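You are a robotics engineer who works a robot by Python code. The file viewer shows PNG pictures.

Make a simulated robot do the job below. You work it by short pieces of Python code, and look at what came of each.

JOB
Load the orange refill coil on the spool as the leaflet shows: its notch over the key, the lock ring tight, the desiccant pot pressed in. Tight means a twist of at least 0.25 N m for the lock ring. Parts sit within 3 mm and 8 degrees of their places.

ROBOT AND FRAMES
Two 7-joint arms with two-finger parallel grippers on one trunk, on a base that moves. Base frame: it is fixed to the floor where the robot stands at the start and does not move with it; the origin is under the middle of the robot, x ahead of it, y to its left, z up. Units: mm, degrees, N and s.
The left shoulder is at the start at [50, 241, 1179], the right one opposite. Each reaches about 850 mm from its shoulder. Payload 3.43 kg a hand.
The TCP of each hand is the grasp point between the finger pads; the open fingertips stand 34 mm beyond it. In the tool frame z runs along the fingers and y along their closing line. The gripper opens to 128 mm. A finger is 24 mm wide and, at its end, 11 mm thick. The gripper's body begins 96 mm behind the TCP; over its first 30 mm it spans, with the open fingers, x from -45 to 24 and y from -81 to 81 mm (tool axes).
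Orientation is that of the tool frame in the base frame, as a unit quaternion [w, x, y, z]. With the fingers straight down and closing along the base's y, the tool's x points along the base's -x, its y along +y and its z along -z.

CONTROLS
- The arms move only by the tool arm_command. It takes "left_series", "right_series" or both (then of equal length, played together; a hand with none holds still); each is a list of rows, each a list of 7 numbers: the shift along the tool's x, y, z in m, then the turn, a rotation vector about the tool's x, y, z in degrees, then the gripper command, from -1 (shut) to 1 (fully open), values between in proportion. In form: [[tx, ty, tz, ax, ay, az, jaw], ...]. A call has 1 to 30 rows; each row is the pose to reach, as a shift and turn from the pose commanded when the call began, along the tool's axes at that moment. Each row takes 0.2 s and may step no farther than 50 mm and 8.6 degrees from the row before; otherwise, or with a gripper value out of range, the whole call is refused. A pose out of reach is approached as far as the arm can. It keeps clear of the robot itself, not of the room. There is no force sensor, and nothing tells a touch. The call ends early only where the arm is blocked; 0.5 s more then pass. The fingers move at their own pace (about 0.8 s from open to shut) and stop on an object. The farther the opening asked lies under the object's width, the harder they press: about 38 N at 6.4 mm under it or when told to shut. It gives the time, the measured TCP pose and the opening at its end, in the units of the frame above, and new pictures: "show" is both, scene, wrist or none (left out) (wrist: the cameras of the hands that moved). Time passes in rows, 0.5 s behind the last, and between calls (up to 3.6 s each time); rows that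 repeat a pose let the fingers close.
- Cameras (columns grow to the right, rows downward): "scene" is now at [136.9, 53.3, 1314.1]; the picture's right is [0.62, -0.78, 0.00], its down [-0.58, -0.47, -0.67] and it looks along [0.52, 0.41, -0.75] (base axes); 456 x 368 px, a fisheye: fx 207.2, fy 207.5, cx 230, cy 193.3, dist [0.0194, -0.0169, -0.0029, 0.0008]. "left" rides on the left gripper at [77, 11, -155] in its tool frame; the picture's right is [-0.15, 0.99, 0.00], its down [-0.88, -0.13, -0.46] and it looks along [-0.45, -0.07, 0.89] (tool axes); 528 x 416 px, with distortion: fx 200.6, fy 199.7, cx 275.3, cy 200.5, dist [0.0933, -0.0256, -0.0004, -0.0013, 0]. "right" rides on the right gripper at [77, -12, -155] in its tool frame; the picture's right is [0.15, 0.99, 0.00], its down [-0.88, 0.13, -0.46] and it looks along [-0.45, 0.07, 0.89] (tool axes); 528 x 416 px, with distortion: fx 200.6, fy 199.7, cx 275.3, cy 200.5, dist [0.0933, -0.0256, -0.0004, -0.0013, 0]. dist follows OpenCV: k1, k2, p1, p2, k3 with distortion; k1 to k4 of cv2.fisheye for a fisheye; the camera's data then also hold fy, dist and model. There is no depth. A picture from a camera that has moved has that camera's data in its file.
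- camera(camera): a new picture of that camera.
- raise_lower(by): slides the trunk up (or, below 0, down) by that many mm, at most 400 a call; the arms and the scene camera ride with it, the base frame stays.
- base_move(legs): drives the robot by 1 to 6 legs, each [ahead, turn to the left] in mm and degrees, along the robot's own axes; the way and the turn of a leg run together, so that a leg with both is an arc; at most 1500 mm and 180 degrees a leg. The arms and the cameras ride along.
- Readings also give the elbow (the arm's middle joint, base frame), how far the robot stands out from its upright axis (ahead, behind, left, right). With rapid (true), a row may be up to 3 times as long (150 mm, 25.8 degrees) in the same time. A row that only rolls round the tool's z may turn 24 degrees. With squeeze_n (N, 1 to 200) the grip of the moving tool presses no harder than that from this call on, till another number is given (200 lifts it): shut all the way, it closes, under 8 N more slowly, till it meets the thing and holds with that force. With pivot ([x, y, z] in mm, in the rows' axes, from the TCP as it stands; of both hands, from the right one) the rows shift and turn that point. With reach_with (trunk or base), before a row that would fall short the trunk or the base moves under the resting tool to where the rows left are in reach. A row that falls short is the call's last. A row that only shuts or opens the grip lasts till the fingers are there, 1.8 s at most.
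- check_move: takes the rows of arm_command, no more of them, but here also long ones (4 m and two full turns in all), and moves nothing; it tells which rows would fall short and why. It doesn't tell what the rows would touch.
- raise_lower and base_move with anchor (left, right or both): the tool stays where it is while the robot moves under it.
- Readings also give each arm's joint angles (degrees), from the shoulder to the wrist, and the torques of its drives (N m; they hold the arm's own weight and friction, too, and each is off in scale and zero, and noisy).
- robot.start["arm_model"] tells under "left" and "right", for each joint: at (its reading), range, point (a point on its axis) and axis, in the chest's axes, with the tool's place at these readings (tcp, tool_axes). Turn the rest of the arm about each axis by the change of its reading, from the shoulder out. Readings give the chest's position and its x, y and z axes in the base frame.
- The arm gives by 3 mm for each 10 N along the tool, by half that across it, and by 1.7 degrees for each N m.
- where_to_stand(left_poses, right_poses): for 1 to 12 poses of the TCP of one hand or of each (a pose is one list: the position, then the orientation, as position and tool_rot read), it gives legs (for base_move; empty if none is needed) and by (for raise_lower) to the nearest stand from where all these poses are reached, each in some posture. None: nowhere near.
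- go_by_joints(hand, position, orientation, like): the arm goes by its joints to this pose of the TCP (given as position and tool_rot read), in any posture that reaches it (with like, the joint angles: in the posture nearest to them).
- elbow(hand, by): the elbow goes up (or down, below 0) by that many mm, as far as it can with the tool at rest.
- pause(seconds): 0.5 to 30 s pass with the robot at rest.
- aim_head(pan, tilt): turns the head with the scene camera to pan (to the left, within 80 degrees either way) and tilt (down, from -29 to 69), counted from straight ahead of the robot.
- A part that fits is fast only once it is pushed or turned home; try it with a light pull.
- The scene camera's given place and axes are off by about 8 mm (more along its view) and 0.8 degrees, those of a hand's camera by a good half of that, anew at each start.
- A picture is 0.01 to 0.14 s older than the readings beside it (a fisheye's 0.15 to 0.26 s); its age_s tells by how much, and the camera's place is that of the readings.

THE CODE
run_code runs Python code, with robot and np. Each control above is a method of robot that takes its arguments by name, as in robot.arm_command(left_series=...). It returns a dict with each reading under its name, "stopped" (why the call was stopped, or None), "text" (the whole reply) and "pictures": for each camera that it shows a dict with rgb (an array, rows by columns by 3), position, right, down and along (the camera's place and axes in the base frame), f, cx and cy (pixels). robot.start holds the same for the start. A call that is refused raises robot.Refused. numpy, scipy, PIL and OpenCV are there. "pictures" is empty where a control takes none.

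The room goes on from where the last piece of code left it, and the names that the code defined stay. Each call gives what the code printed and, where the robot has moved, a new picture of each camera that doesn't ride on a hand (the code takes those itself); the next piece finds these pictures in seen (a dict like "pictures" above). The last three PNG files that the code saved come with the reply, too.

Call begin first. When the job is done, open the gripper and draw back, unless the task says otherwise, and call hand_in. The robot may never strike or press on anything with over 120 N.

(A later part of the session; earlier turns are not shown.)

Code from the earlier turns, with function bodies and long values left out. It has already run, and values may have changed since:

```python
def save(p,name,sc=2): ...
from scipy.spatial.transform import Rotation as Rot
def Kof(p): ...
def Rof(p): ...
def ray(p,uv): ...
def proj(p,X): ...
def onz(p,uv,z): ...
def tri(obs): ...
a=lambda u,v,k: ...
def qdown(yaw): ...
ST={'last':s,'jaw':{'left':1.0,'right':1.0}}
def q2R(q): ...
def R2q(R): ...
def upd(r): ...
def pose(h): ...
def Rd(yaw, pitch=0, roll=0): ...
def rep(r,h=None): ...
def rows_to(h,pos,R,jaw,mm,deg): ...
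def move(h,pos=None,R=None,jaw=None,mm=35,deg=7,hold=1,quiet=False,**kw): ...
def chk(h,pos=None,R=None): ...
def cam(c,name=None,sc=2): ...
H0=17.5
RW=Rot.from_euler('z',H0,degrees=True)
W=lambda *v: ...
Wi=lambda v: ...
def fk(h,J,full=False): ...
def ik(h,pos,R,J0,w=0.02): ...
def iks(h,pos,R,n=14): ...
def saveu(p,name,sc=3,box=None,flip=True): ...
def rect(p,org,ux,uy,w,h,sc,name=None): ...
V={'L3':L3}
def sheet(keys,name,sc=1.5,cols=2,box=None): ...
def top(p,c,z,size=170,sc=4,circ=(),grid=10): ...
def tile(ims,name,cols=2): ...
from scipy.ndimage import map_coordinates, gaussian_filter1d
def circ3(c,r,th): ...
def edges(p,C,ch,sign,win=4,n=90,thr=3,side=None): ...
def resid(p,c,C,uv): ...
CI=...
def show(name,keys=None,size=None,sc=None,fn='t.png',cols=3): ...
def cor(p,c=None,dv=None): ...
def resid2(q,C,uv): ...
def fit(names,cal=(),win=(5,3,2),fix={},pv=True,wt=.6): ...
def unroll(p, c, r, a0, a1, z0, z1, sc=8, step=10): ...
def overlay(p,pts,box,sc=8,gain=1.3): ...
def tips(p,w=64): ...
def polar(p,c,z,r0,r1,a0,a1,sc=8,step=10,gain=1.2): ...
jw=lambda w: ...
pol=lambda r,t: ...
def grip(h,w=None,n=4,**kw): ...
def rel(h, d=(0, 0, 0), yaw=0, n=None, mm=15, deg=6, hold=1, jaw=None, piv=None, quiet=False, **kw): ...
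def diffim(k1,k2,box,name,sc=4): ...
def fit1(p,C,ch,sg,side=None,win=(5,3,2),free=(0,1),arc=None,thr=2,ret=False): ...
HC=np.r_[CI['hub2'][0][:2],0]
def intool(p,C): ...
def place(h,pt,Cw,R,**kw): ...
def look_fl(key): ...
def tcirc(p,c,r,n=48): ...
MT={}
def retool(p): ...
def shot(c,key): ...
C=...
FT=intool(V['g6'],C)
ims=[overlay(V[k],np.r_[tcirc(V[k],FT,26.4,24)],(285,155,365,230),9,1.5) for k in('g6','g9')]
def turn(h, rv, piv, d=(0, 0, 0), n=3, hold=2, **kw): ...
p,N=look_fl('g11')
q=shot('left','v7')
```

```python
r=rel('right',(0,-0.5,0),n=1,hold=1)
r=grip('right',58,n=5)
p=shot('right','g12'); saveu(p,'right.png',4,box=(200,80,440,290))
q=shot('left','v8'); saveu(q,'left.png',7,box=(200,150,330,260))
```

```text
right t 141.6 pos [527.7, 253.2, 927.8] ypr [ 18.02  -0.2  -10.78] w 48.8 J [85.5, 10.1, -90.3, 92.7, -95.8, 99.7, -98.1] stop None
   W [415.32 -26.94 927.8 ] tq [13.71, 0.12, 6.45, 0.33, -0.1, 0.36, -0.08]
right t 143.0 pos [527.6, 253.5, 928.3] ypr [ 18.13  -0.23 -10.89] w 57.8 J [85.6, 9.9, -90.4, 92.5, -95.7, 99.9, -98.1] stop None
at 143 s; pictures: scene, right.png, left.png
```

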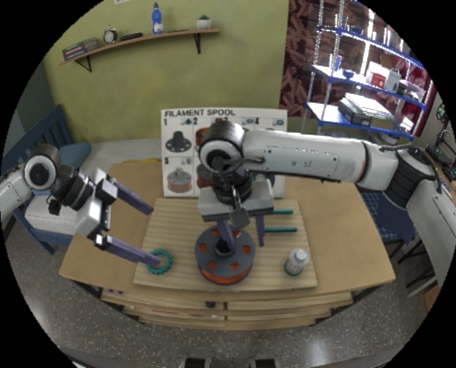

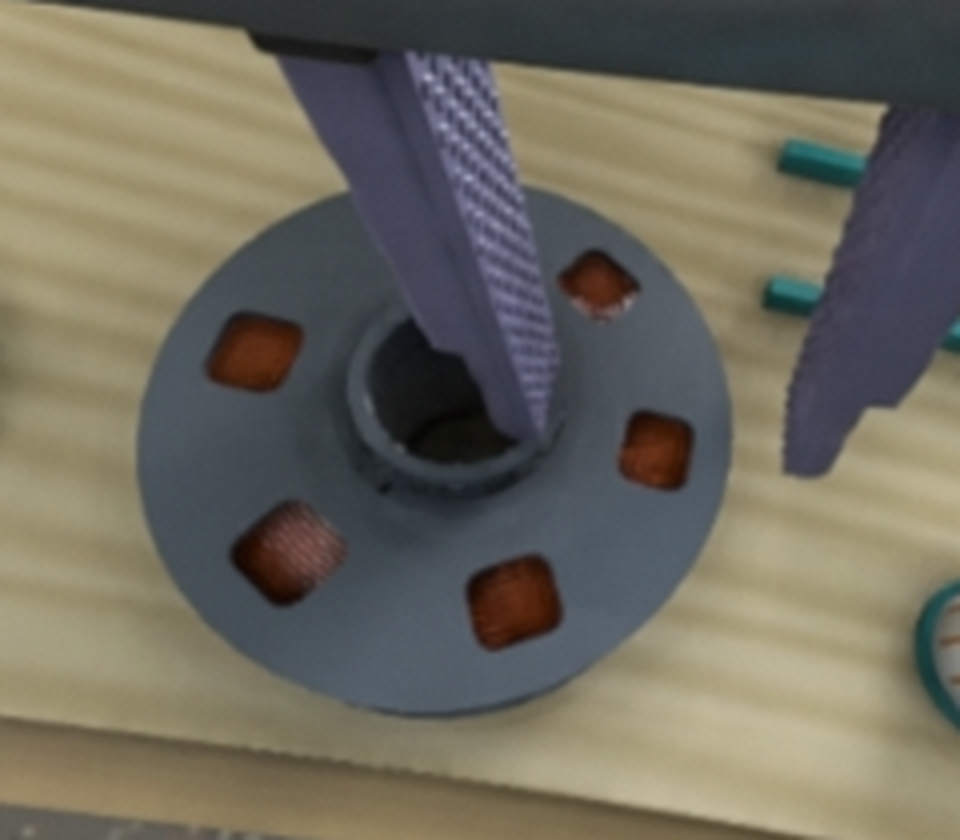

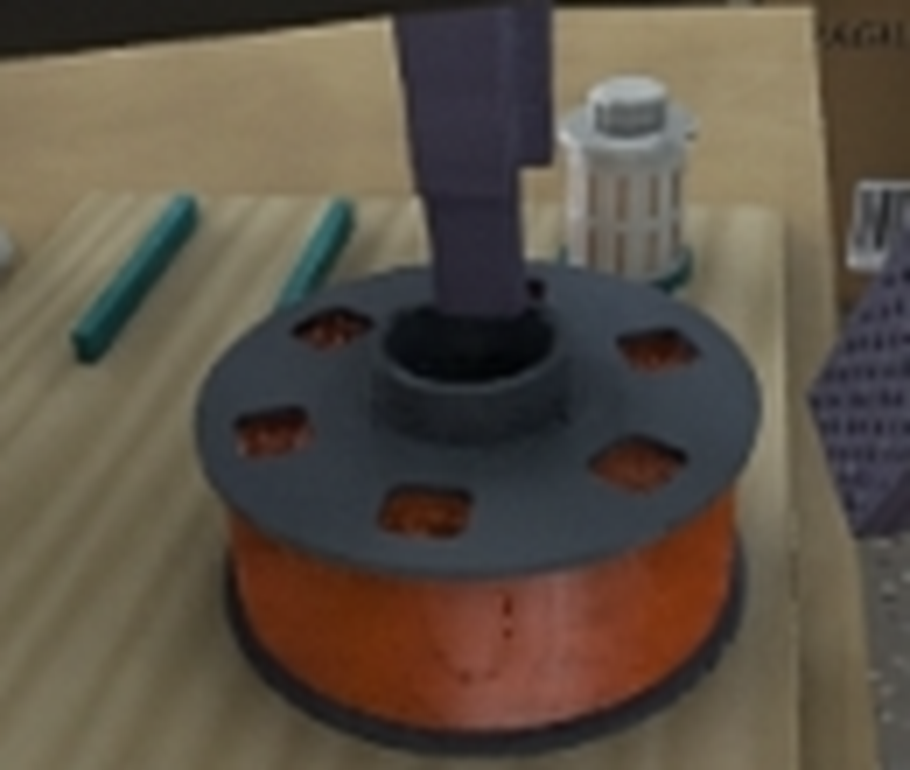

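```python
r=rel('right',(0,0,50),mm=20,hold=0,quiet=True)
move('right',W(430,-230,1020),Rd(H0,0),jaw=1)
move('left',W(420,40,1000),Rd(H0-35,20),quiet=True)
move('left',W(425,10,925),Rd(H0-35,25),hold=2); shot('left','e0')
move('left',W(440,0,945),Rd(H0-35,0),hold=2); shot('left','e1')
move('left',W(400,35,950),Rd(H0-125,0),quiet=True)
move('left',W(390,35,945),Rd(H0-214,0),hold=2); shot('left','e2')
CI['hub3']=[[414.9,17,887.2,21.9],'lum',1,None,['e0','e1','e2']]
CI['fl3']=[[414.9,17,872,75.2],'rb',1,1,['e0','e1','e2']]
fit(['hub3','fl3'],win=(4,2),fix={('hub3',3):21.9,('fl3',3):75.2})
HC=np.r_[CI['hub3'][0][:2],0]; zf=CI['fl3'][0][2]
tile([polar(V[k],HC,zf,18,70,a_-30,a_+30,sc=12,gain=1.8) for k,a_ in(('e0',145),('e1',145),('e2',325))],'t2.png',3)
saveu(V['e0'],'left.png',6,box=(190,40,370,200))
```

```text
right t 145.8 pos [603.2, 62.5, 1019.7] ypr [17.38  0.36  0.06] w 127.8 J [92.3, 51.6, -81.8, 109.8, -85.5, 98.7, -121.3] stop None
left t 148.7 pos [525.1, 289.1, 926.6] ypr [-17.56  25.27  -0.08] w 127.9 J [71.6, 27.5, -82.8, 118.9, 54.4, -81.7, 54.7] stop None
left t 150.0 pos [543.6, 287.5, 942.6] ypr [-17.49  -0.21  -0.15] w 127.9 J [80.1, 12.3, -80.8, 90.1, 80.4, -97.0, 41.4] stop None
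left t 156.2 pos [484.6, 305.5, 943.6] ypr [163.32   0.23   0.03] w 127.9 J [83.0, 21.0, -85.7, 106.3, 84.3, -93.6, -129.3] stop None
hub3 [415.14  18.67 886.39  21.93] sd [0.45 0.45 0.4  0.04] e0:60/0.17 e1:60/0.19 e2:60/0.01
fl3 [415.42  18.57 870.65  75.18] sd [0.49 0.49 0.37 0.05] e0:42/0.15 e1:60/0.17 e2:60/0.11
at 156 s; pictures: scene, t2.png, left.png
```

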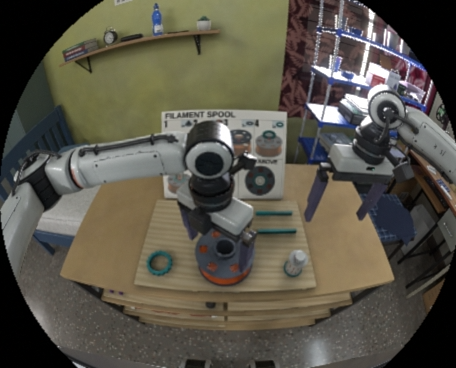

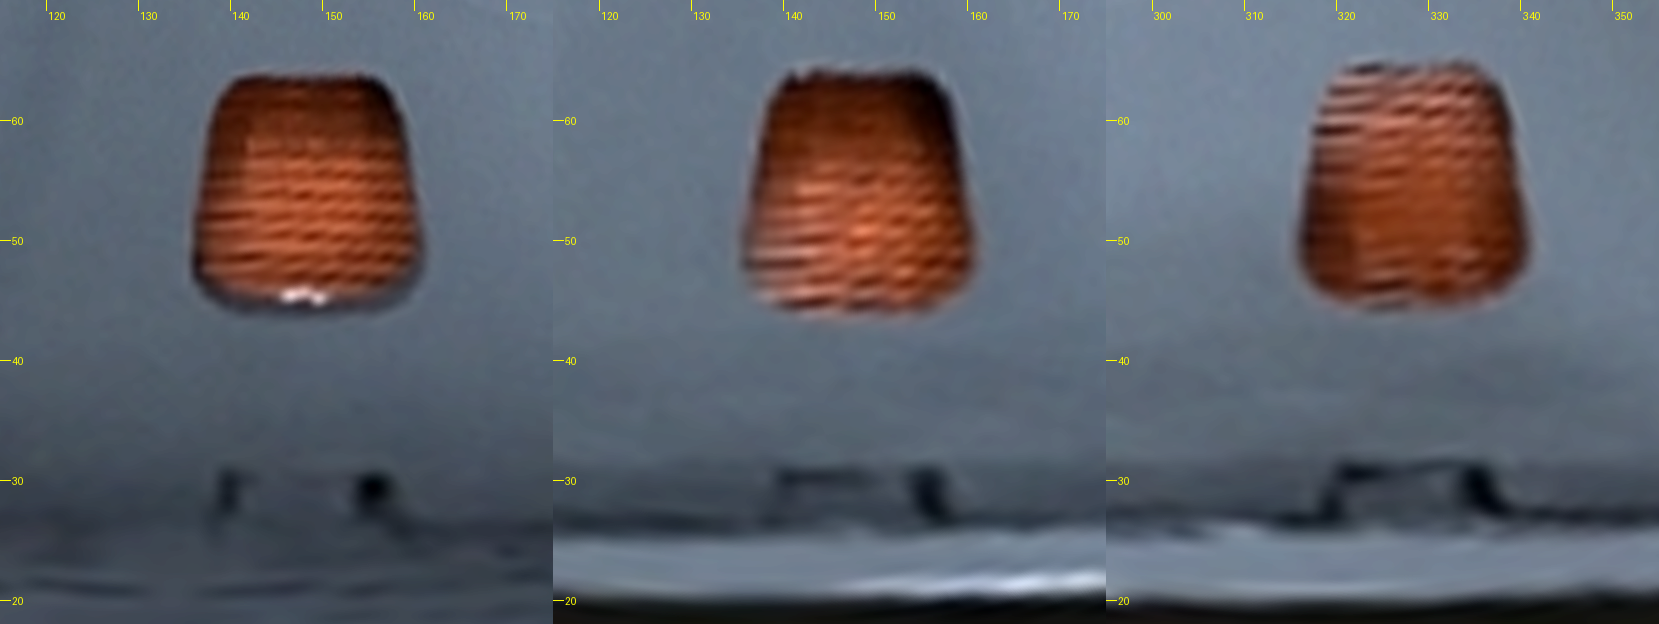

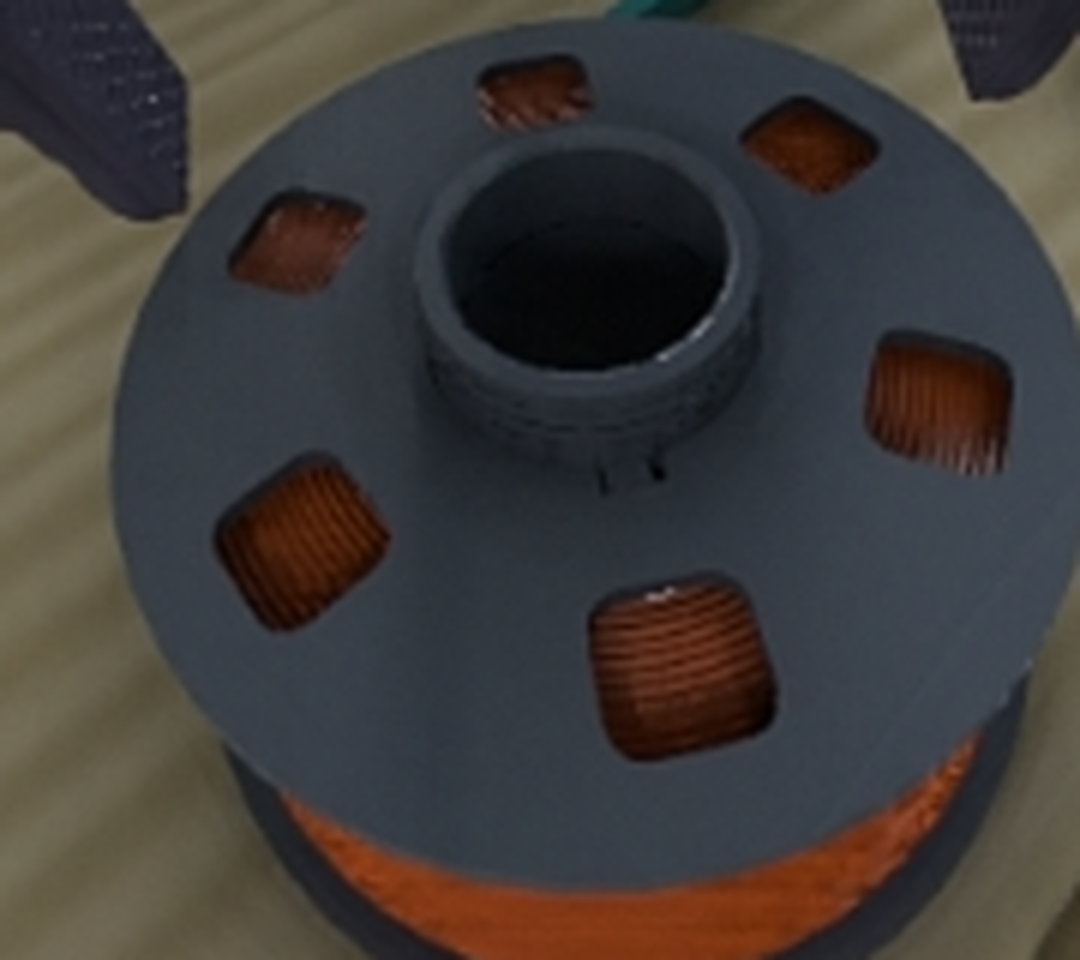

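```python
RC=np.array([393.5,199.2,0])
move('left',W(400,90,980),Rd(H0-120,0),quiet=True,hold=0)
move('left',W(395,170,970),Rd(H0-20,0),quiet=True,hold=0)
move('left',W(RC+[0,0,940]),Rd(H0+80.25,0),jaw=jw(92),quiet=True)
move('left',W(RC+[0,0,875]),Rd(H0+80.25,0),mm=20,hold=2)
p=shot('left','h0'); C=fit1(p,[RC[0],RC[1],824.8,27.15],'g',1); print('tool',intool(p,C))
tile([top(cor(p),C,824.8,100,7,circ=[27.15,36])],'t.png',1); saveu(p,'left.png',3,box=(130,60,420,290))
```

```text
left t 167.9 pos [439.4, 459.4, 876.1] ypr [97.54  0.17  0.15] w 92.0 J [71.7, 49.7, -84.7, 116.3, 75.5, -87.6, 146.5] stop None
fit [392.4  199.18 824.8   27.15] 120 med 0.19
tool [-1.58 -0.49 49.78]
at 168 s; pictures: scene, t.png, left.png
```

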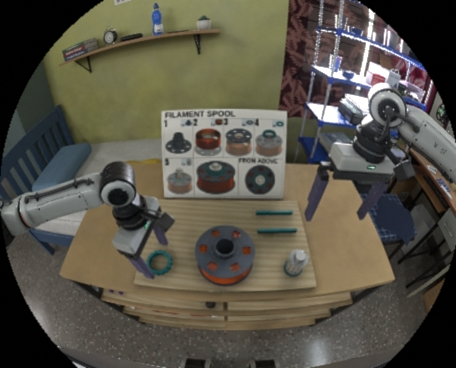

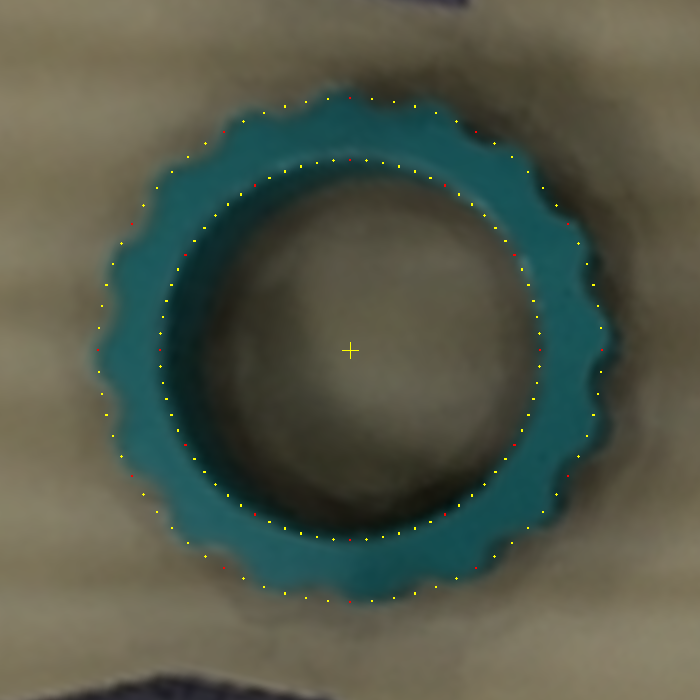

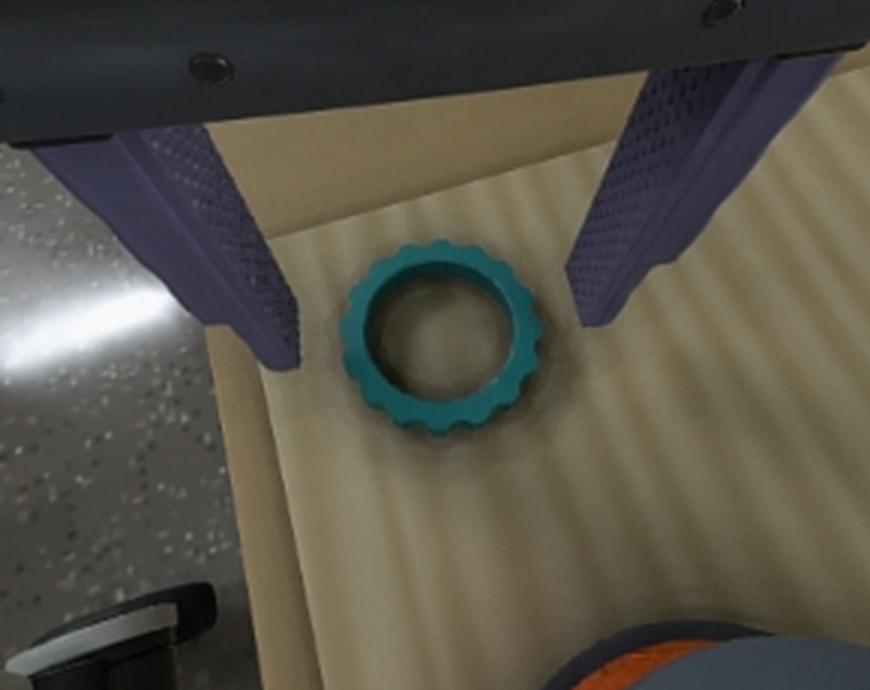

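```python
def relt(h,dt,roll=0,n=None,mm=10,hold=2,jaw=None,**kw):
    if jaw is not None: ST['jaw'][h]=jaw
    dt=np.array(dt,float); n=n or max(1,int(np.ceil(max(np.linalg.norm(dt)/mm,abs(roll)/8))))
    rows=[[float(x) for x in np.r_[dt*k/n/1000,0,0,roll*k/n,ST['jaw'][h]]] for k in range(1,n+1)]
    r=upd(robot.arm_command(**{h+'_series':rows+[rows[-1]]*hold},**kw)); rep(r,h); print('   W',Wi(pose(h)[0]),'tq',r[h+'_joint torques']); return r
r=relt('left',(-1.4,-0.4,25.3),roll=-1,mm=7)
p=shot('left','h1'); C=fit1(p,[RC[0],RC[1],824.8,27.15],'g',1); print('tool',intool(p,C))
C=fit1(p,[RC[0],RC[1],824.8,27.15],'g',1,free=(0,1,2)); print('tool',intool(p,C))
```

```text
left t 169.2 pos [439.3, 462.4, 848.5] ypr [98.6   0.26  0.22] w 92.0 J [68.8, 49.3, -86.0, 114.4, 72.4, -85.0, 146.6] stop None
   W [393.92 199.16 848.5 ] tq [14.12, 1.14, 7.21, 1.82, 0.11, 0.07, -0.02]
fit [393.81 198.78 824.8   27.15] 120 med 0.19
tool [ 0.14  0.17 23.47]
fit [393.82 198.83 824.64  27.15] 120 med 0.19
tool [ 0.08  0.17 23.63]
at 169 s; pictures: scene
```

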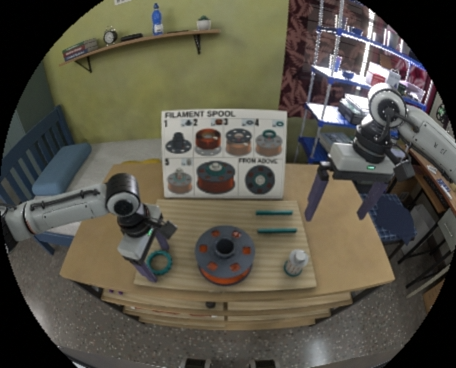

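```python
r=grip('left',n=5); print(r['left_joint torques'])
r=rel('left',(0,0,100),mm=20,hold=1)
p=shot('left','h2'); c0=Wi(p['tcp']+p['Rt'].apply([0,0,23.6])); C=fit1(p,[*c0,27.15],'g',1,free=(0,1,2)); RT=intool(p,C); print('tool',RT)
HC=np.array([415.0,17.9,0])
place('left',RT,[HC[0],HC[1],925],Rd(H0+81),mm=20,hold=0,quiet=True)
place('left',RT,[HC[0],HC[1],907],Rd(H0+81),mm=8,hold=3)
def look_ring(key,h='left'):
    p=shot(h,key); c0=Wi(p['tcp']+p['Rt'].apply(RT)); C=fit1(p,[*c0,27.15],'g',1,free=(0,1),win=(3,2))
    N=fit1(p,[HC[0],HC[1],887.0,21.9],'lum',1,win=(3,2)); F=fit1(p,[HC[0],HC[1],871.2,75.2],'rb',1,win=(4,2))
    print('ring',c0,'-neck',c0[:2]-N[:2],'-flange',c0[:2]-F[:2]); tile([top(cor(p),N,887,100,7,circ=[21.9])],'t.png',1); return p
p=look_ring('h3'); saveu(p,'left.png',4,box=(160,70,390,270))
```

```text
left t 170.8 pos [439.3, 462.4, 848.6] ypr [98.6   0.26  0.22] w 72.6 J [68.8, 49.3, -86.0, 114.4, 72.4, -85.0, 146.6] stop None
[13.69, 0.66, 7.19, 1.67, 0.02, 0.12, 0.05]
left t 172.2 pos [438.3, 462.0, 947.4] ypr [98.6   0.26  0.22] w 72.6 J [77.8, 50.8, -78.8, 118.7, 84.0, -95.4, 148.1] stop None
   W [392.85 199.08 947.4 ] tq [14.2, -0.42, 7.33, 0.44, 0.06, -0.02, 0.04]
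fit [390.86 200.06 927.36  27.15] 95 med 0.19
tool [ 2.19  1.11 20.21]
left t 176.0 pos [515.5, 299.2, 926.2] ypr [98.6   0.14 -0.34] w 72.6 J [77.8, 17.3, -82.8, 98.5, 78.8, -95.2, 161.2] stop None
fit [415.65  20.25 904.37  27.15] 109 med 0.63
fit [414.46  18.34 887.    21.9 ] 96 med 0.19
fit [415.19  19.65 871.2   75.2 ] 101 med 0.42
ring [415.67  19.73 904.37] -neck [1.2  1.39] -flange [0.47 0.07]
at 176 s; pictures: scene, t.png, left.png
```

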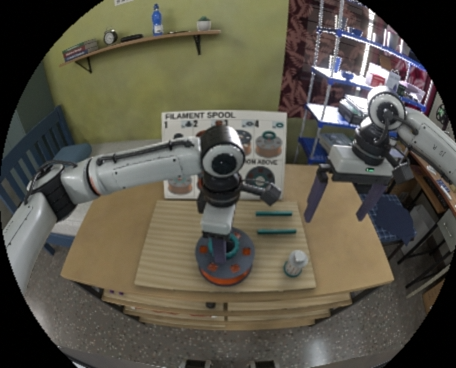

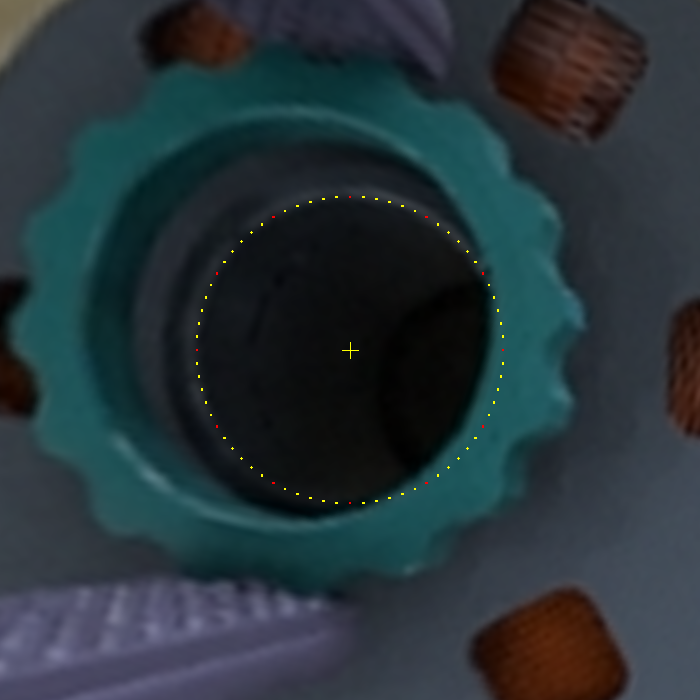

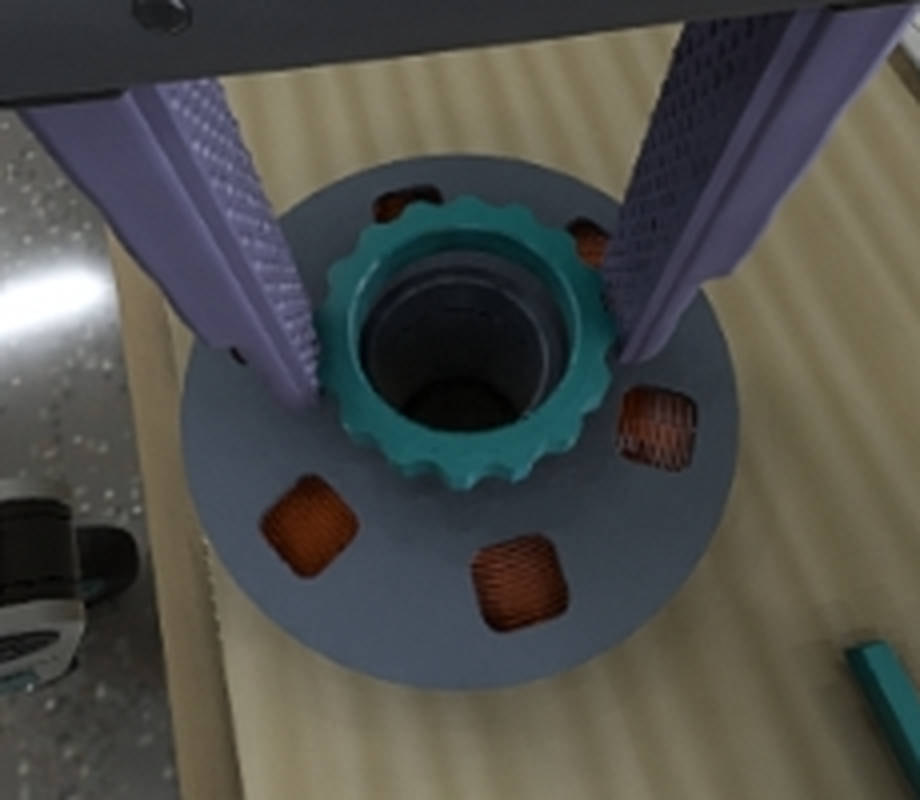

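```python
RT0=np.array([0.1,0.17,23.6])
ims=[overlay(V[k],np.r_[tcirc(V[k],RT0,27.15,32),tcirc(V[k],RT0,36.8,32)],(220,140,325,235),6,1.5) for k in('h1','h2','h3')]
tile(ims,'t2.png',3)
RT=RT0
p=V['h3']; c0=Wi(p['tcp']+p['Rt'].apply(RT)); print(c0)
N=fit1(p,[HC[0],HC[1],887.0,21.9],'lum',1,win=(3,2),arc=[(300,200)]); F=fit1(p,[HC[0],HC[1],871.2,75.2],'rb',1,win=(4,2),arc=[(195,345),(65,110)])
print(c0[:2]-N[:2],c0[:2]-F[:2])
```

```text
[416.92  21.65 900.98]
fit [414.48  18.3  887.    21.9 ] 81 med 0.15
fit [415.05  19.7  871.2   75.2 ] 65 med 0.20
[2.45 3.35] [1.87 1.95]
at 176 s; pictures: t2.png
```

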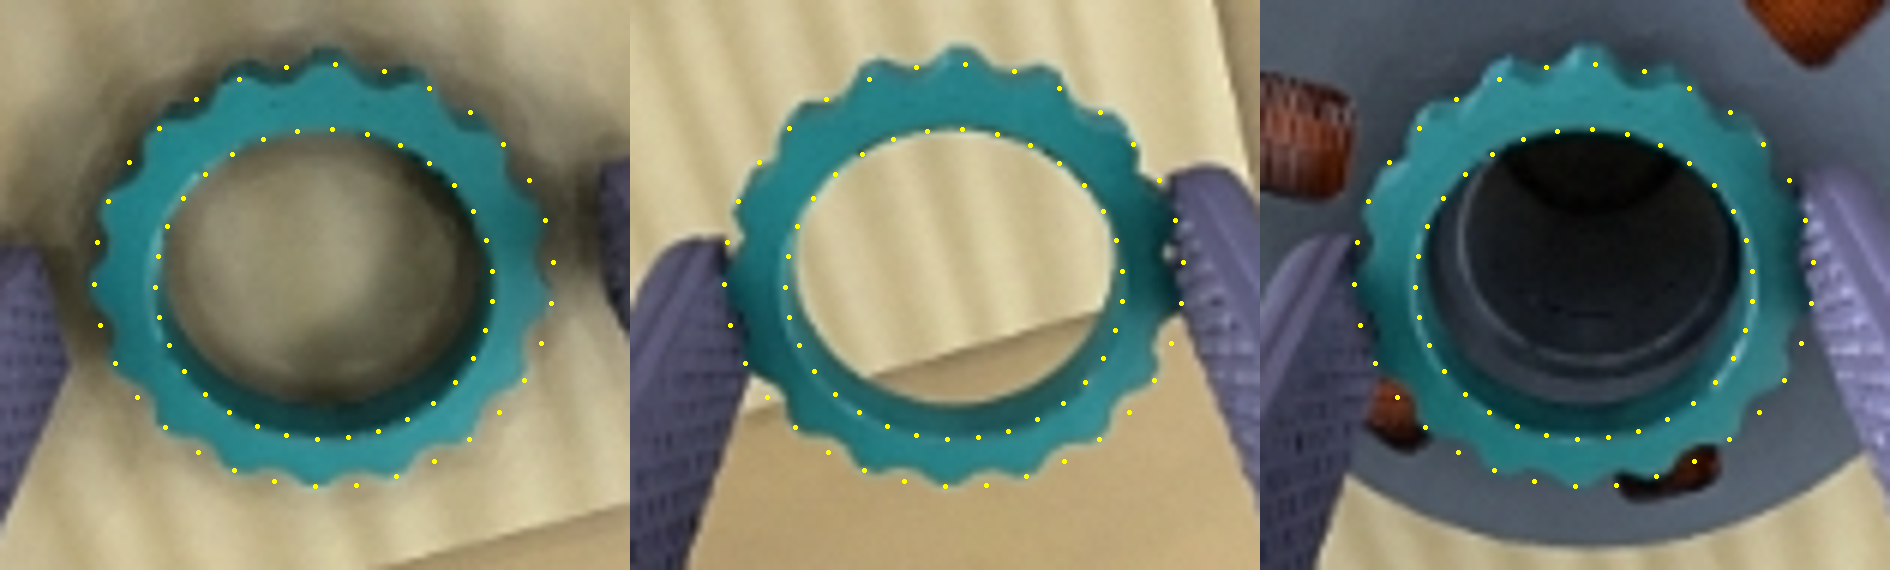

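```python
r=rel('left',(-2.2,-2.6,0.5),n=1,hold=3)
def look_ring(key,h='left',arcF=None):
    p=shot(h,key); c0=Wi(p['tcp']+p['Rt'].apply(RT)); cw=Wi(p['position']); ca=np.degrees(np.arctan2(cw[1]-HC[1],cw[0]-HC[0]))
    N=fit1(p,[HC[0],HC[1],887.0,21.9],'lum',1,win=(3,2),arc=[(ca+60,ca+300)]); F=fit1(p,[HC[0],HC[1],871.2,75.2],'rb',1,win=(4,2),arc=[(ca-70,ca+70),(ca+160,ca+200)],free=(0,1,2))
    print('ring',c0,'-neck',c0[:2]-N[:2],'-flange',c0-F[:3]); return p
p=look_ring('h4'); tile([top(cor(p),HC,887,100,7,circ=[21.9,26])],'t.png',1)
```

```text
left t 176.9 pos [513.4, 297.3, 925.9] ypr [98.6   0.14 -0.34] w 72.6 J [77.7, 17.0, -82.8, 98.8, 78.7, -95.3, 161.6] stop None
   W [414.95  19.42 925.9 ] tq [16.07, -0.76, 7.92, 0.98, 0.04, 0.1, 0.08]
fit [414.89  18.75 887.    21.9 ] 76 med 0.17
fit [415.36  19.42 870.24  75.2 ] 60 med 0.01
ring [415.04  19.91 902.11] -neck [0.15 1.16] -flange [-0.33  0.49 31.87]
at 177 s; pictures: scene, t.png
```

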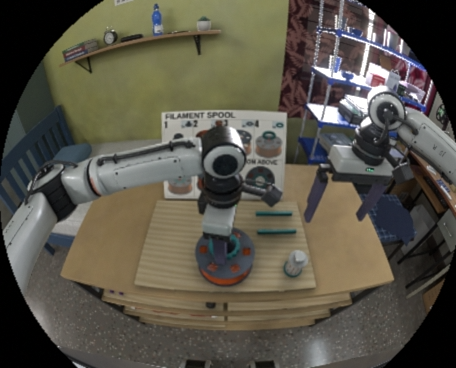

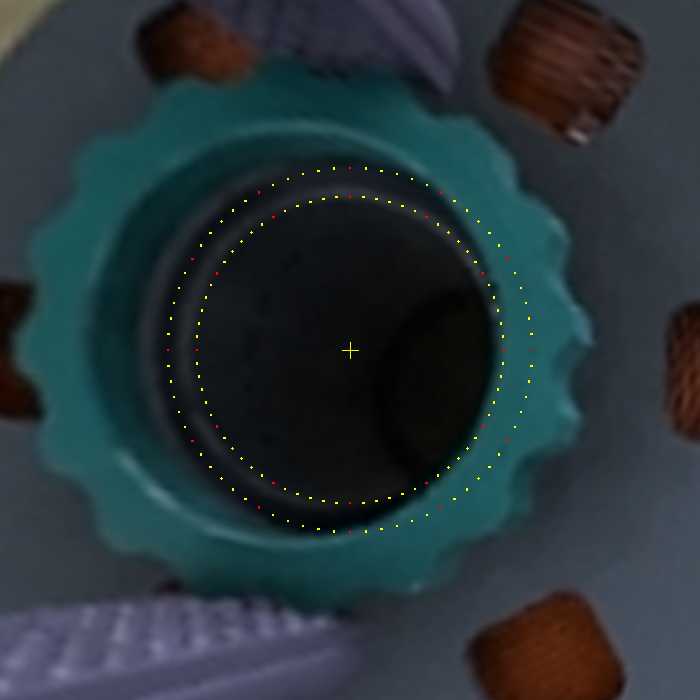

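```python
import io,contextlib
def meas(key,h='left'):
    with contextlib.redirect_stdout(io.StringIO()):
        p=shot(h,key); c0=Wi(p['tcp']+p['Rt'].apply(RT)); cw=Wi(p['position']); ca=np.degrees(np.arctan2(cw[1]-HC[1],cw[0]-HC[0]))
        F=fit1(p,[HC[0],HC[1],871.2,75.2],'rb',1,win=(5,3,2),arc=[(ca-75,ca+75),(ca+160,ca+200)],free=(0,1,2))
    # angle of the top flange's windows (mod 60)
    t=np.arange(0,360,.5); q=cor(p); img=p['rgb'].astype(float); img=img[...,0]-img[...,2]
    uv=proj(q,circ3(F,54+0*t,np.radians(t))); v=np.clip(map_coordinates(img,[uv[:,1],uv[:,0]],order=1),0,15)
    best=[]
    for w0 in np.arange(0,60,.25):
        cs=[c for c in w0+60*np.arange(6) if abs((c-ca+180)%360-180)<62]
        best.append(np.mean([np.mean(v*(np.abs((t-c+180)%360-180)<10.5))for c in cs]))
    ang=np.arange(0,60,.25)[np.argmax(best)]
    print('   meas ring-flange',c0-F[:3],'F',F[:3],'win',ang); return c0-F[:3],F,ang
cum=0
r=rel('left',(0,-0.6,-2),n=1,hold=2); cum+=2; meas('h5')
for i in range(3):
    r=rel('left',(0,0,-2),n=1,hold=2); cum+=2; d,F,ang=meas('h6'); print('   cmd',31.9-cum)
    if d[2]-(31.9-cum)>1.5: break
saveu(V['h6'],'left.png',4,box=(160,70,390,270))
```

```text
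left t 177.6 pos [514.3, 296.7, 925.1] ypr [98.76  0.15 -0.17] w 72.6 J [77.6, 16.9, -82.9, 98.6, 78.6, -95.2, 161.7] stop None
   W [415.62  18.58 925.1 ] tq [16.56, -1.38, 7.58, 1.56, 0.01, 0.11, 0.07]
   meas ring-flange [-0.42 -0.49 30.59] F [415.62  19.81 870.22] win 28.25
left t 178.3 pos [515.2, 296.0, 923.1] ypr [98.6   0.06 -0.25] w 72.6 J [77.4, 16.9, -83.0, 98.5, 78.4, -95.0, 161.6] stop None
   W [416.27  17.64 923.1 ] tq [16.35, -0.92, 7.78, 1.4, -0.01, 0.09, 0.04]
   meas ring-flange [-0.4  -0.53 28.45] F [414.36  18.95 870.85] win 28.25
   cmd 27.9
left t 179.0 pos [514.5, 296.8, 922.0] ypr [98.67  0.17  0.15] w 72.6 J [77.3, 16.6, -83.1, 98.1, 78.4, -95.1, 161.4] stop None
   W [415.84  18.61 922.  ] tq [15.09, -0.73, 7.31, 1.48, -0.02, 0.26, 0.1]
   meas ring-flange [-0.51 -0.35 27.08] F [414.88  18.8  870.18] win 28.25
   cmd 25.9
left t 179.7 pos [514.5, 296.8, 922.0] ypr [98.67  0.25  0.06] w 72.6 J [77.3, 16.6, -83.1, 98.0, 78.4, -95.1, 161.4] stop None
   W [415.84  18.61 922.  ] tq [14.05, -0.83, 5.69, 1.16, -0.1, 0.46, 0.12]
   meas ring-flange [-0.46 -0.39 27.04] F [414.81  18.77 870.22] win 28.25
   cmd 23.9
at 180 s; pictures: scene, left.png
```

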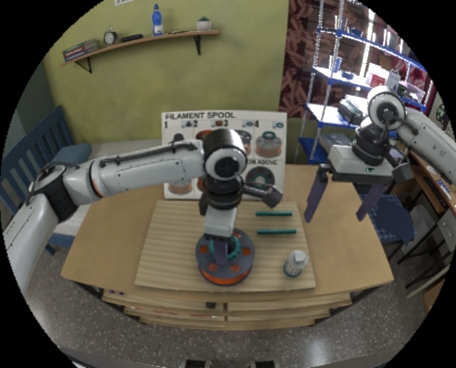

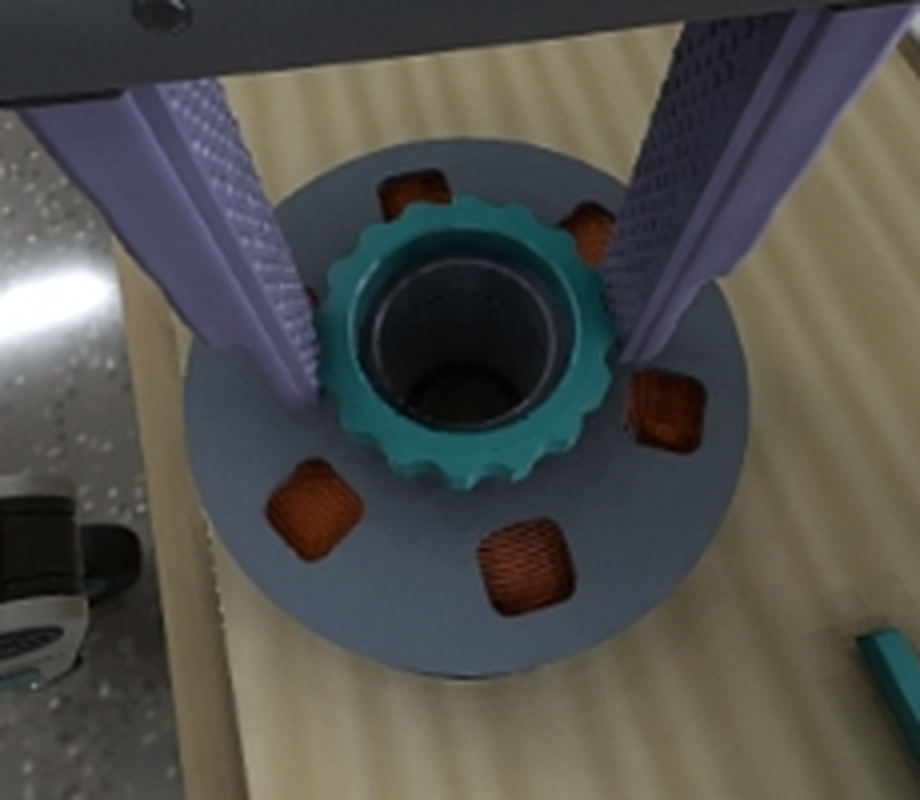

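```python
LOG=[]
def screw(deg,dz=0,h='left',step=9,key='h7'):
    n=max(1,int(np.ceil(abs(deg)/step)))
    rows=[[0,0,float(dz*k/n/1000),0,0,float(deg*k/n),ST['jaw'][h]] for k in range(1,n+1)]
    r=upd(robot.arm_command(**{h+'_series':rows+[rows[-1]]}))
    print('J7',r[h+'_joint angles'][6],'z',r[h+'_position'][2],'w',r[h+'_grip_width'],'tq',r[h+'_joint torques'],r['stopped'])
    d,F,ang=meas(key,h); LOG.append((r[h+'_joint angles'][6],d[2],ang,r[h+'_joint torques'][6])); return r,d,F,ang
for i in range(3):
    r,d,F,ang=screw(45,0.2)
    if abs(ang-28.25)>4: break
```

```text
J7 117.2 z 921.5 w 72.6 tq [13.54, -1.28, 5.48, 1.18, 0.41, 0.34, -0.01] None
   meas ring-flange [-0.68 -0.03 26.63] F [415.66  17.99 870.61] win 28.25
J7 72.4 z 919.6 w 72.6 tq [14.23, -0.63, 5.75, 1.17, -0.04, 0.7, -0.07] None
   meas ring-flange [-0.67  0.25 26.07] F [416.69  18.68 870.38] win 28.25
J7 27.6 z 919.1 w 72.6 tq [14.78, -1.48, 5.93, 1.25, 0.32, 0.17, -0.03] None
   meas ring-flange [-0.38  0.47 25.67] F [416.05  17.93 870.72] win 27.25
at 184 s; pictures: scene
```

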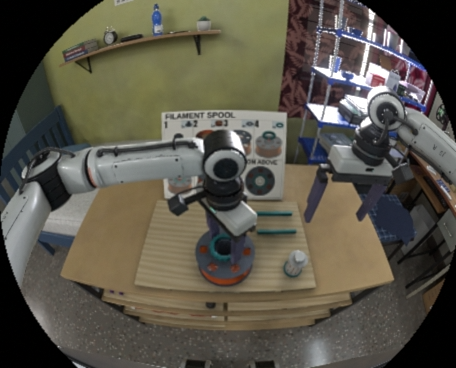

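```python
for i in range(4):
    r,d,F,ang=screw(45,0.4)
    if abs(ang-28.25)>5: break
saveu(V['h7'],'left.png',4,box=(160,70,390,270))
```

```text
J7 -17.7 z 918.3 w 72.6 tq [14.62, -1.1, 6.1, 0.7, 0.12, 0.31, -0.01] None
   meas ring-flange [-0.06  0.36 25.17] F [415.8   18.61 870.  ] win 27.25
J7 -62.3 z 917.8 w 72.6 tq [13.83, -1.6, 5.61, 1.03, 0.17, 0.15, 0.06] None
   meas ring-flange [ 0.28  0.15 24.31] F [413.97  17.57 872.1 ] win 28.25
J7 -107.2 z 918.6 w 72.6 tq [13.8, -1.29, 5.87, 1.46, 0.39, 0.38, 0.07] None
   meas ring-flange [ 0.15 -0.21 23.74] F [413.78  18.15 869.01] win 28.25
J7 -152.3 z 918.1 w 72.6 tq [13.41, -2.02, 6.02, 1.23, 0.35, 0.22, -0.02] None
   meas ring-flange [-0.16 -0.43 23.57] F [414.83  18.09 870.4 ] win 28.25
at 190 s; pictures: scene, left.png
```

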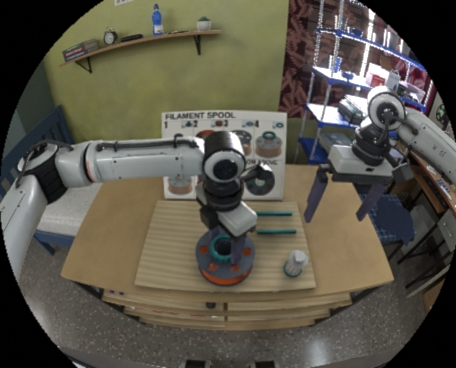

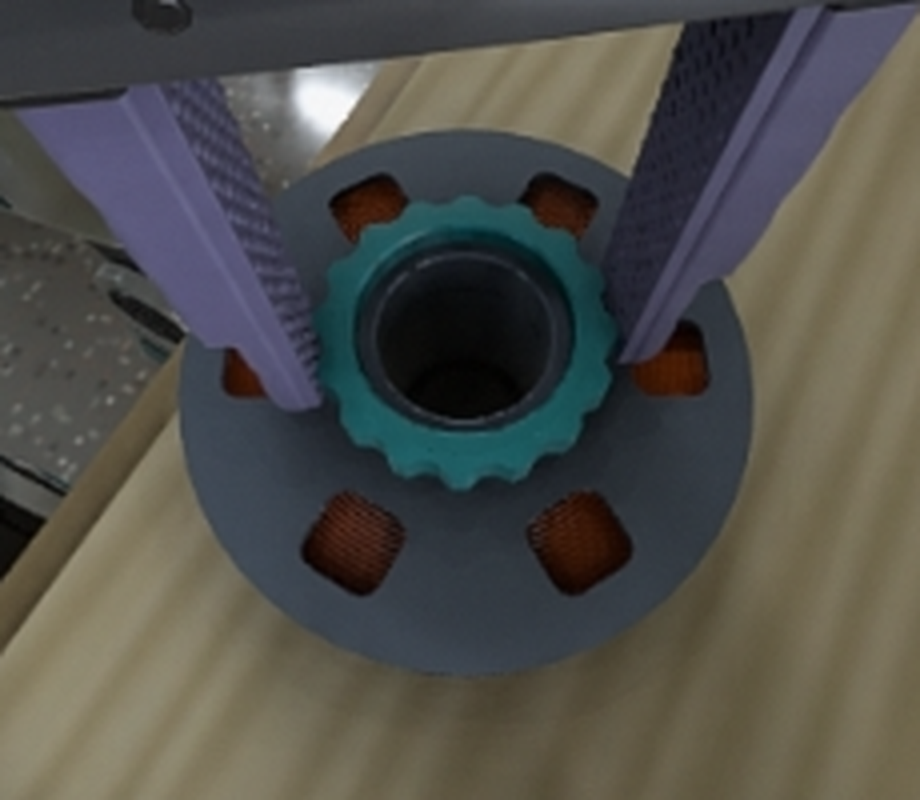

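```python
def regrip(h='left',back=315,up=1.2,close=True):
    j=jw(88); n=int(np.ceil(back/21))
    rows=[[0,0,-up/1000,0,0,0,-1.0]]+[[0,0,-up/1000,0,0,0,j]]*3+[[0,0,-up/1000,0,0,0,j]]
    r=upd(robot.arm_command(**{h+'_series':rows})); print('open',r[h+'_grip_width'],r['stopped']); ST['jaw'][h]=j
    if r[h+'_grip_width']<84: raise RuntimeError('not open')
    left=back
    while left>0:
        b=min(left,157.5); n=int(np.ceil(b/20)); left-=b
        r=upd(robot.arm_command(**{h+'_series':[[0,0,0,0,0,-b*k/n,j] for k in range(1,n+1)]}))
        if r['stopped']: raise RuntimeError(r['stopped'])
    rep(r,h); d,F,ang=meas('h8',h)
    return d
d=regrip()
saveu(V['h8'],'left.png',4,box=(160,70,390,270))
```

```text
open 88.4 None
left t 195.0 pos [513.5, 296.4, 916.5] ypr [98.76  0.25  0.06] w 88.4 J [78.8, 16.8, -84.6, 98.2, 79.6, -93.8, 161.8] stop None
   meas ring-flange [-0.46 -0.12 22.72] F [414.77  17.84 870.09] win 28.25
at 195 s; pictures: scene, left.png
```

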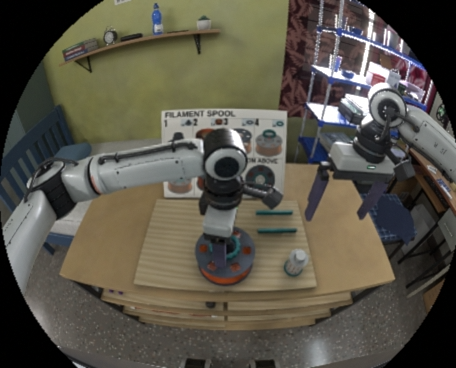

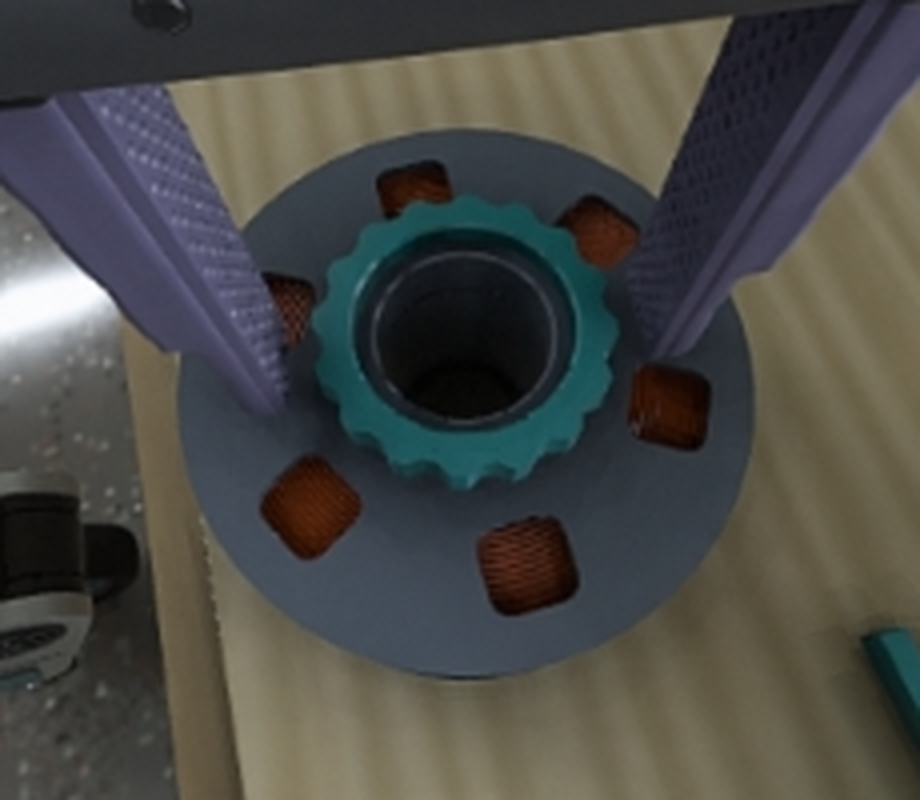

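```python
r=rel('left',(0.3,0.1,1.0),n=1,hold=1,quiet=True)
r=grip('left',n=4); d,F,ang=meas('h9')
r,d,F,ang=screw(105,2.0)
for i in range(2):
    r,d,F,ang=screw(105,1.17)
    if abs(ang-28.25)>5: break
d=regrip(up=1.0)
```

```text
left t 197.1 pos [515.0, 297.0, 917.9] ypr [98.35  0.25  0.06] w 72.6 J [78.9, 16.8, -84.5, 98.2, 79.8, -93.9, 161.5] stop None
   meas ring-flange [-0.6  -0.56 23.87] F [415.96  18.5  870.79] win 28.25
J7 56.8 z 917.0 w 72.6 tq [15.76, -1.1, 6.7, 1.21, 0.04, 0.17, -0.01] None
   meas ring-flange [-0.92  0.5  22.66] F [416.41  16.7  870.73] win 27.75
J7 -47.6 z 915.9 w 72.6 tq [15.28, -0.72, 7.0, 1.17, 0.01, 0.4, -0.06] None
   meas ring-flange [ 0.19  0.48 21.44] F [414.7   17.76 870.13] win 27.25
J7 -152.7 z 914.2 w 72.6 tq [14.49, -0.49, 6.57, 1.4, 0.33, -0.43, -0.03] None
   meas ring-flange [-0.08 -0.61 20.32] F [414.64  17.83 869.92] win 27.75
open 88.5 None
left t 210.8 pos [514.2, 295.8, 914.7] ypr [98.6   0.35  0.3 ] w 88.5 J [78.0, 16.6, -84.1, 97.8, 79.1, -94.3, 161.5] stop None
   meas ring-flange [-0.83 -0.11 20.85] F [415.44  17.59 870.13] win 27.75
at 211 s; pictures: scene
```

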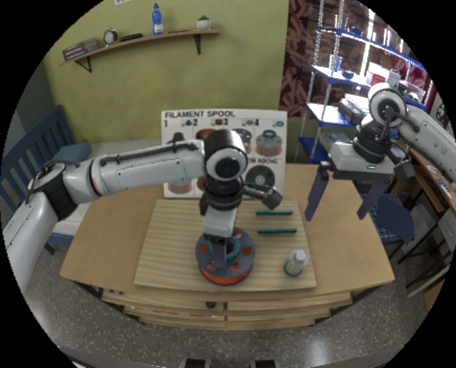

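```python
r=rel('left',(0.3,0,-0.3),n=1,hold=1,quiet=True)
r=grip('left',n=4); d,F,ang=meas('h9')
ok=True
for i in range(3):
    r,d,F,ang=screw(105,1.17+(0.7 if i==0 else 0))
    if abs(ang-28)>4 or r['left_joint torques'][6]<-0.25: ok=False; break
saveu(V['h7'],'left.png',4,box=(160,70,390,270))
if ok: d=regrip(up=0.7)
```

```text
left t 212.6 pos [514.5, 295.2, 914.5] ypr [98.44  0.43  0.37] w 72.5 J [78.0, 16.4, -84.1, 97.7, 79.1, -94.4, 161.3] stop None
   meas ring-flange [-0.64 -0.73 20.68] F [416.04  17.67 870.71] win 27.75
J7 56.7 z 913.9 w 72.5 tq [15.55, -0.87, 6.17, 0.19, -0.24, 0.31, 0.02] None
   meas ring-flange [-1.04  0.58 19.52] F [414.92  18.08 870.16] win 27.75
J7 -47.5 z 913.0 w 72.5 tq [15.69, -0.42, 6.85, 0.91, -0.02, 0.55, 0.05] None
   meas ring-flange [ 0.37  0.83 18.19] F [415.33  15.35 869.98] win 27.25
J7 -153.0 z 912.1 w 72.5 tq [14.12, -0.28, 5.6, 0.42, -0.06, -0.35, -0.04] None
   meas ring-flange [ 0.1  -0.68 17.13] F [414.76  17.55 870.42] win 27.75
open 88.2 None
left t 226.4 pos [513.4, 297.5, 909.9] ypr [98.76  0.1   0.24] w 88.2 J [75.0, 16.5, -82.2, 97.8, 76.3, -95.4, 160.9] stop None
   meas ring-flange [-0.77  0.26 16.49] F [415.33  18.62 870.61] win 27.75
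at 226 s; pictures: scene, left.png
```

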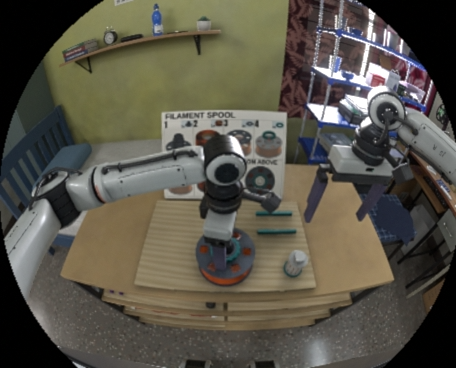

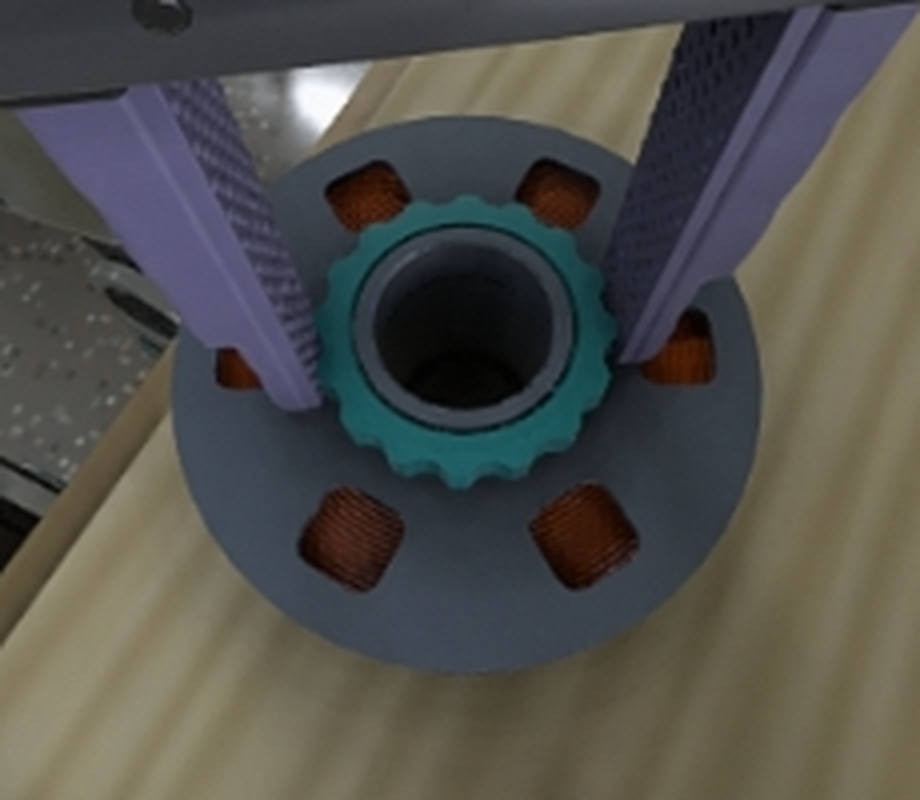

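```python
r=rel('left',(0.4,-0.2,0.9),n=1,hold=1,quiet=True)
r=grip('left',n=4); d,F,ang=meas('h9')
tot=0
for st in [90,45,22.5,22.5,22.5,22.5,22.5,22.5,22.5,22.5]:
    r,d,F,ang=screw(st,st/90+(0.7 if tot==0 else 0),step=7.5); tot+=st
    if abs(ang-27.6)>2.5 or r['left_joint torques'][6]<-0.22: break
print(tot)
saveu(V['h7'],'left.png',4,box=(160,70,390,270))
```

```text
left t 228.2 pos [515.5, 297.1, 912.5] ypr [98.44  0.1   0.24] w 72.5 J [75.1, 16.5, -82.1, 97.7, 76.4, -95.5, 160.5] stop None
   meas ring-flange [-0.36  0.23 17.6 ] F [414.23  18.35 870.72] win 27.75
J7 71.6 z 910.9 w 72.5 tq [15.44, -0.89, 6.3, 0.72, 0.0, -0.12, 0.09] None
   meas ring-flange [-0.17  0.28 16.41] F [415.04  18.49 870.5 ] win 27.75
J7 26.9 z 910.4 w 72.5 tq [15.46, -0.66, 6.42, 1.25, -0.13, 0.07, 0.0] None
   meas ring-flange [-0.07  0.19 16.03] F [415.25  18.64 870.79] win 26.25
J7 4.5 z 910.9 w 72.5 tq [15.53, -1.06, 6.76, 1.01, 0.51, -0.29, -0.11] None
   meas ring-flange [-0.04  0.18 15.94] F [415.2   19.13 871.84] win 11.75
157.5
at 233 s; pictures: scene, left.png
```

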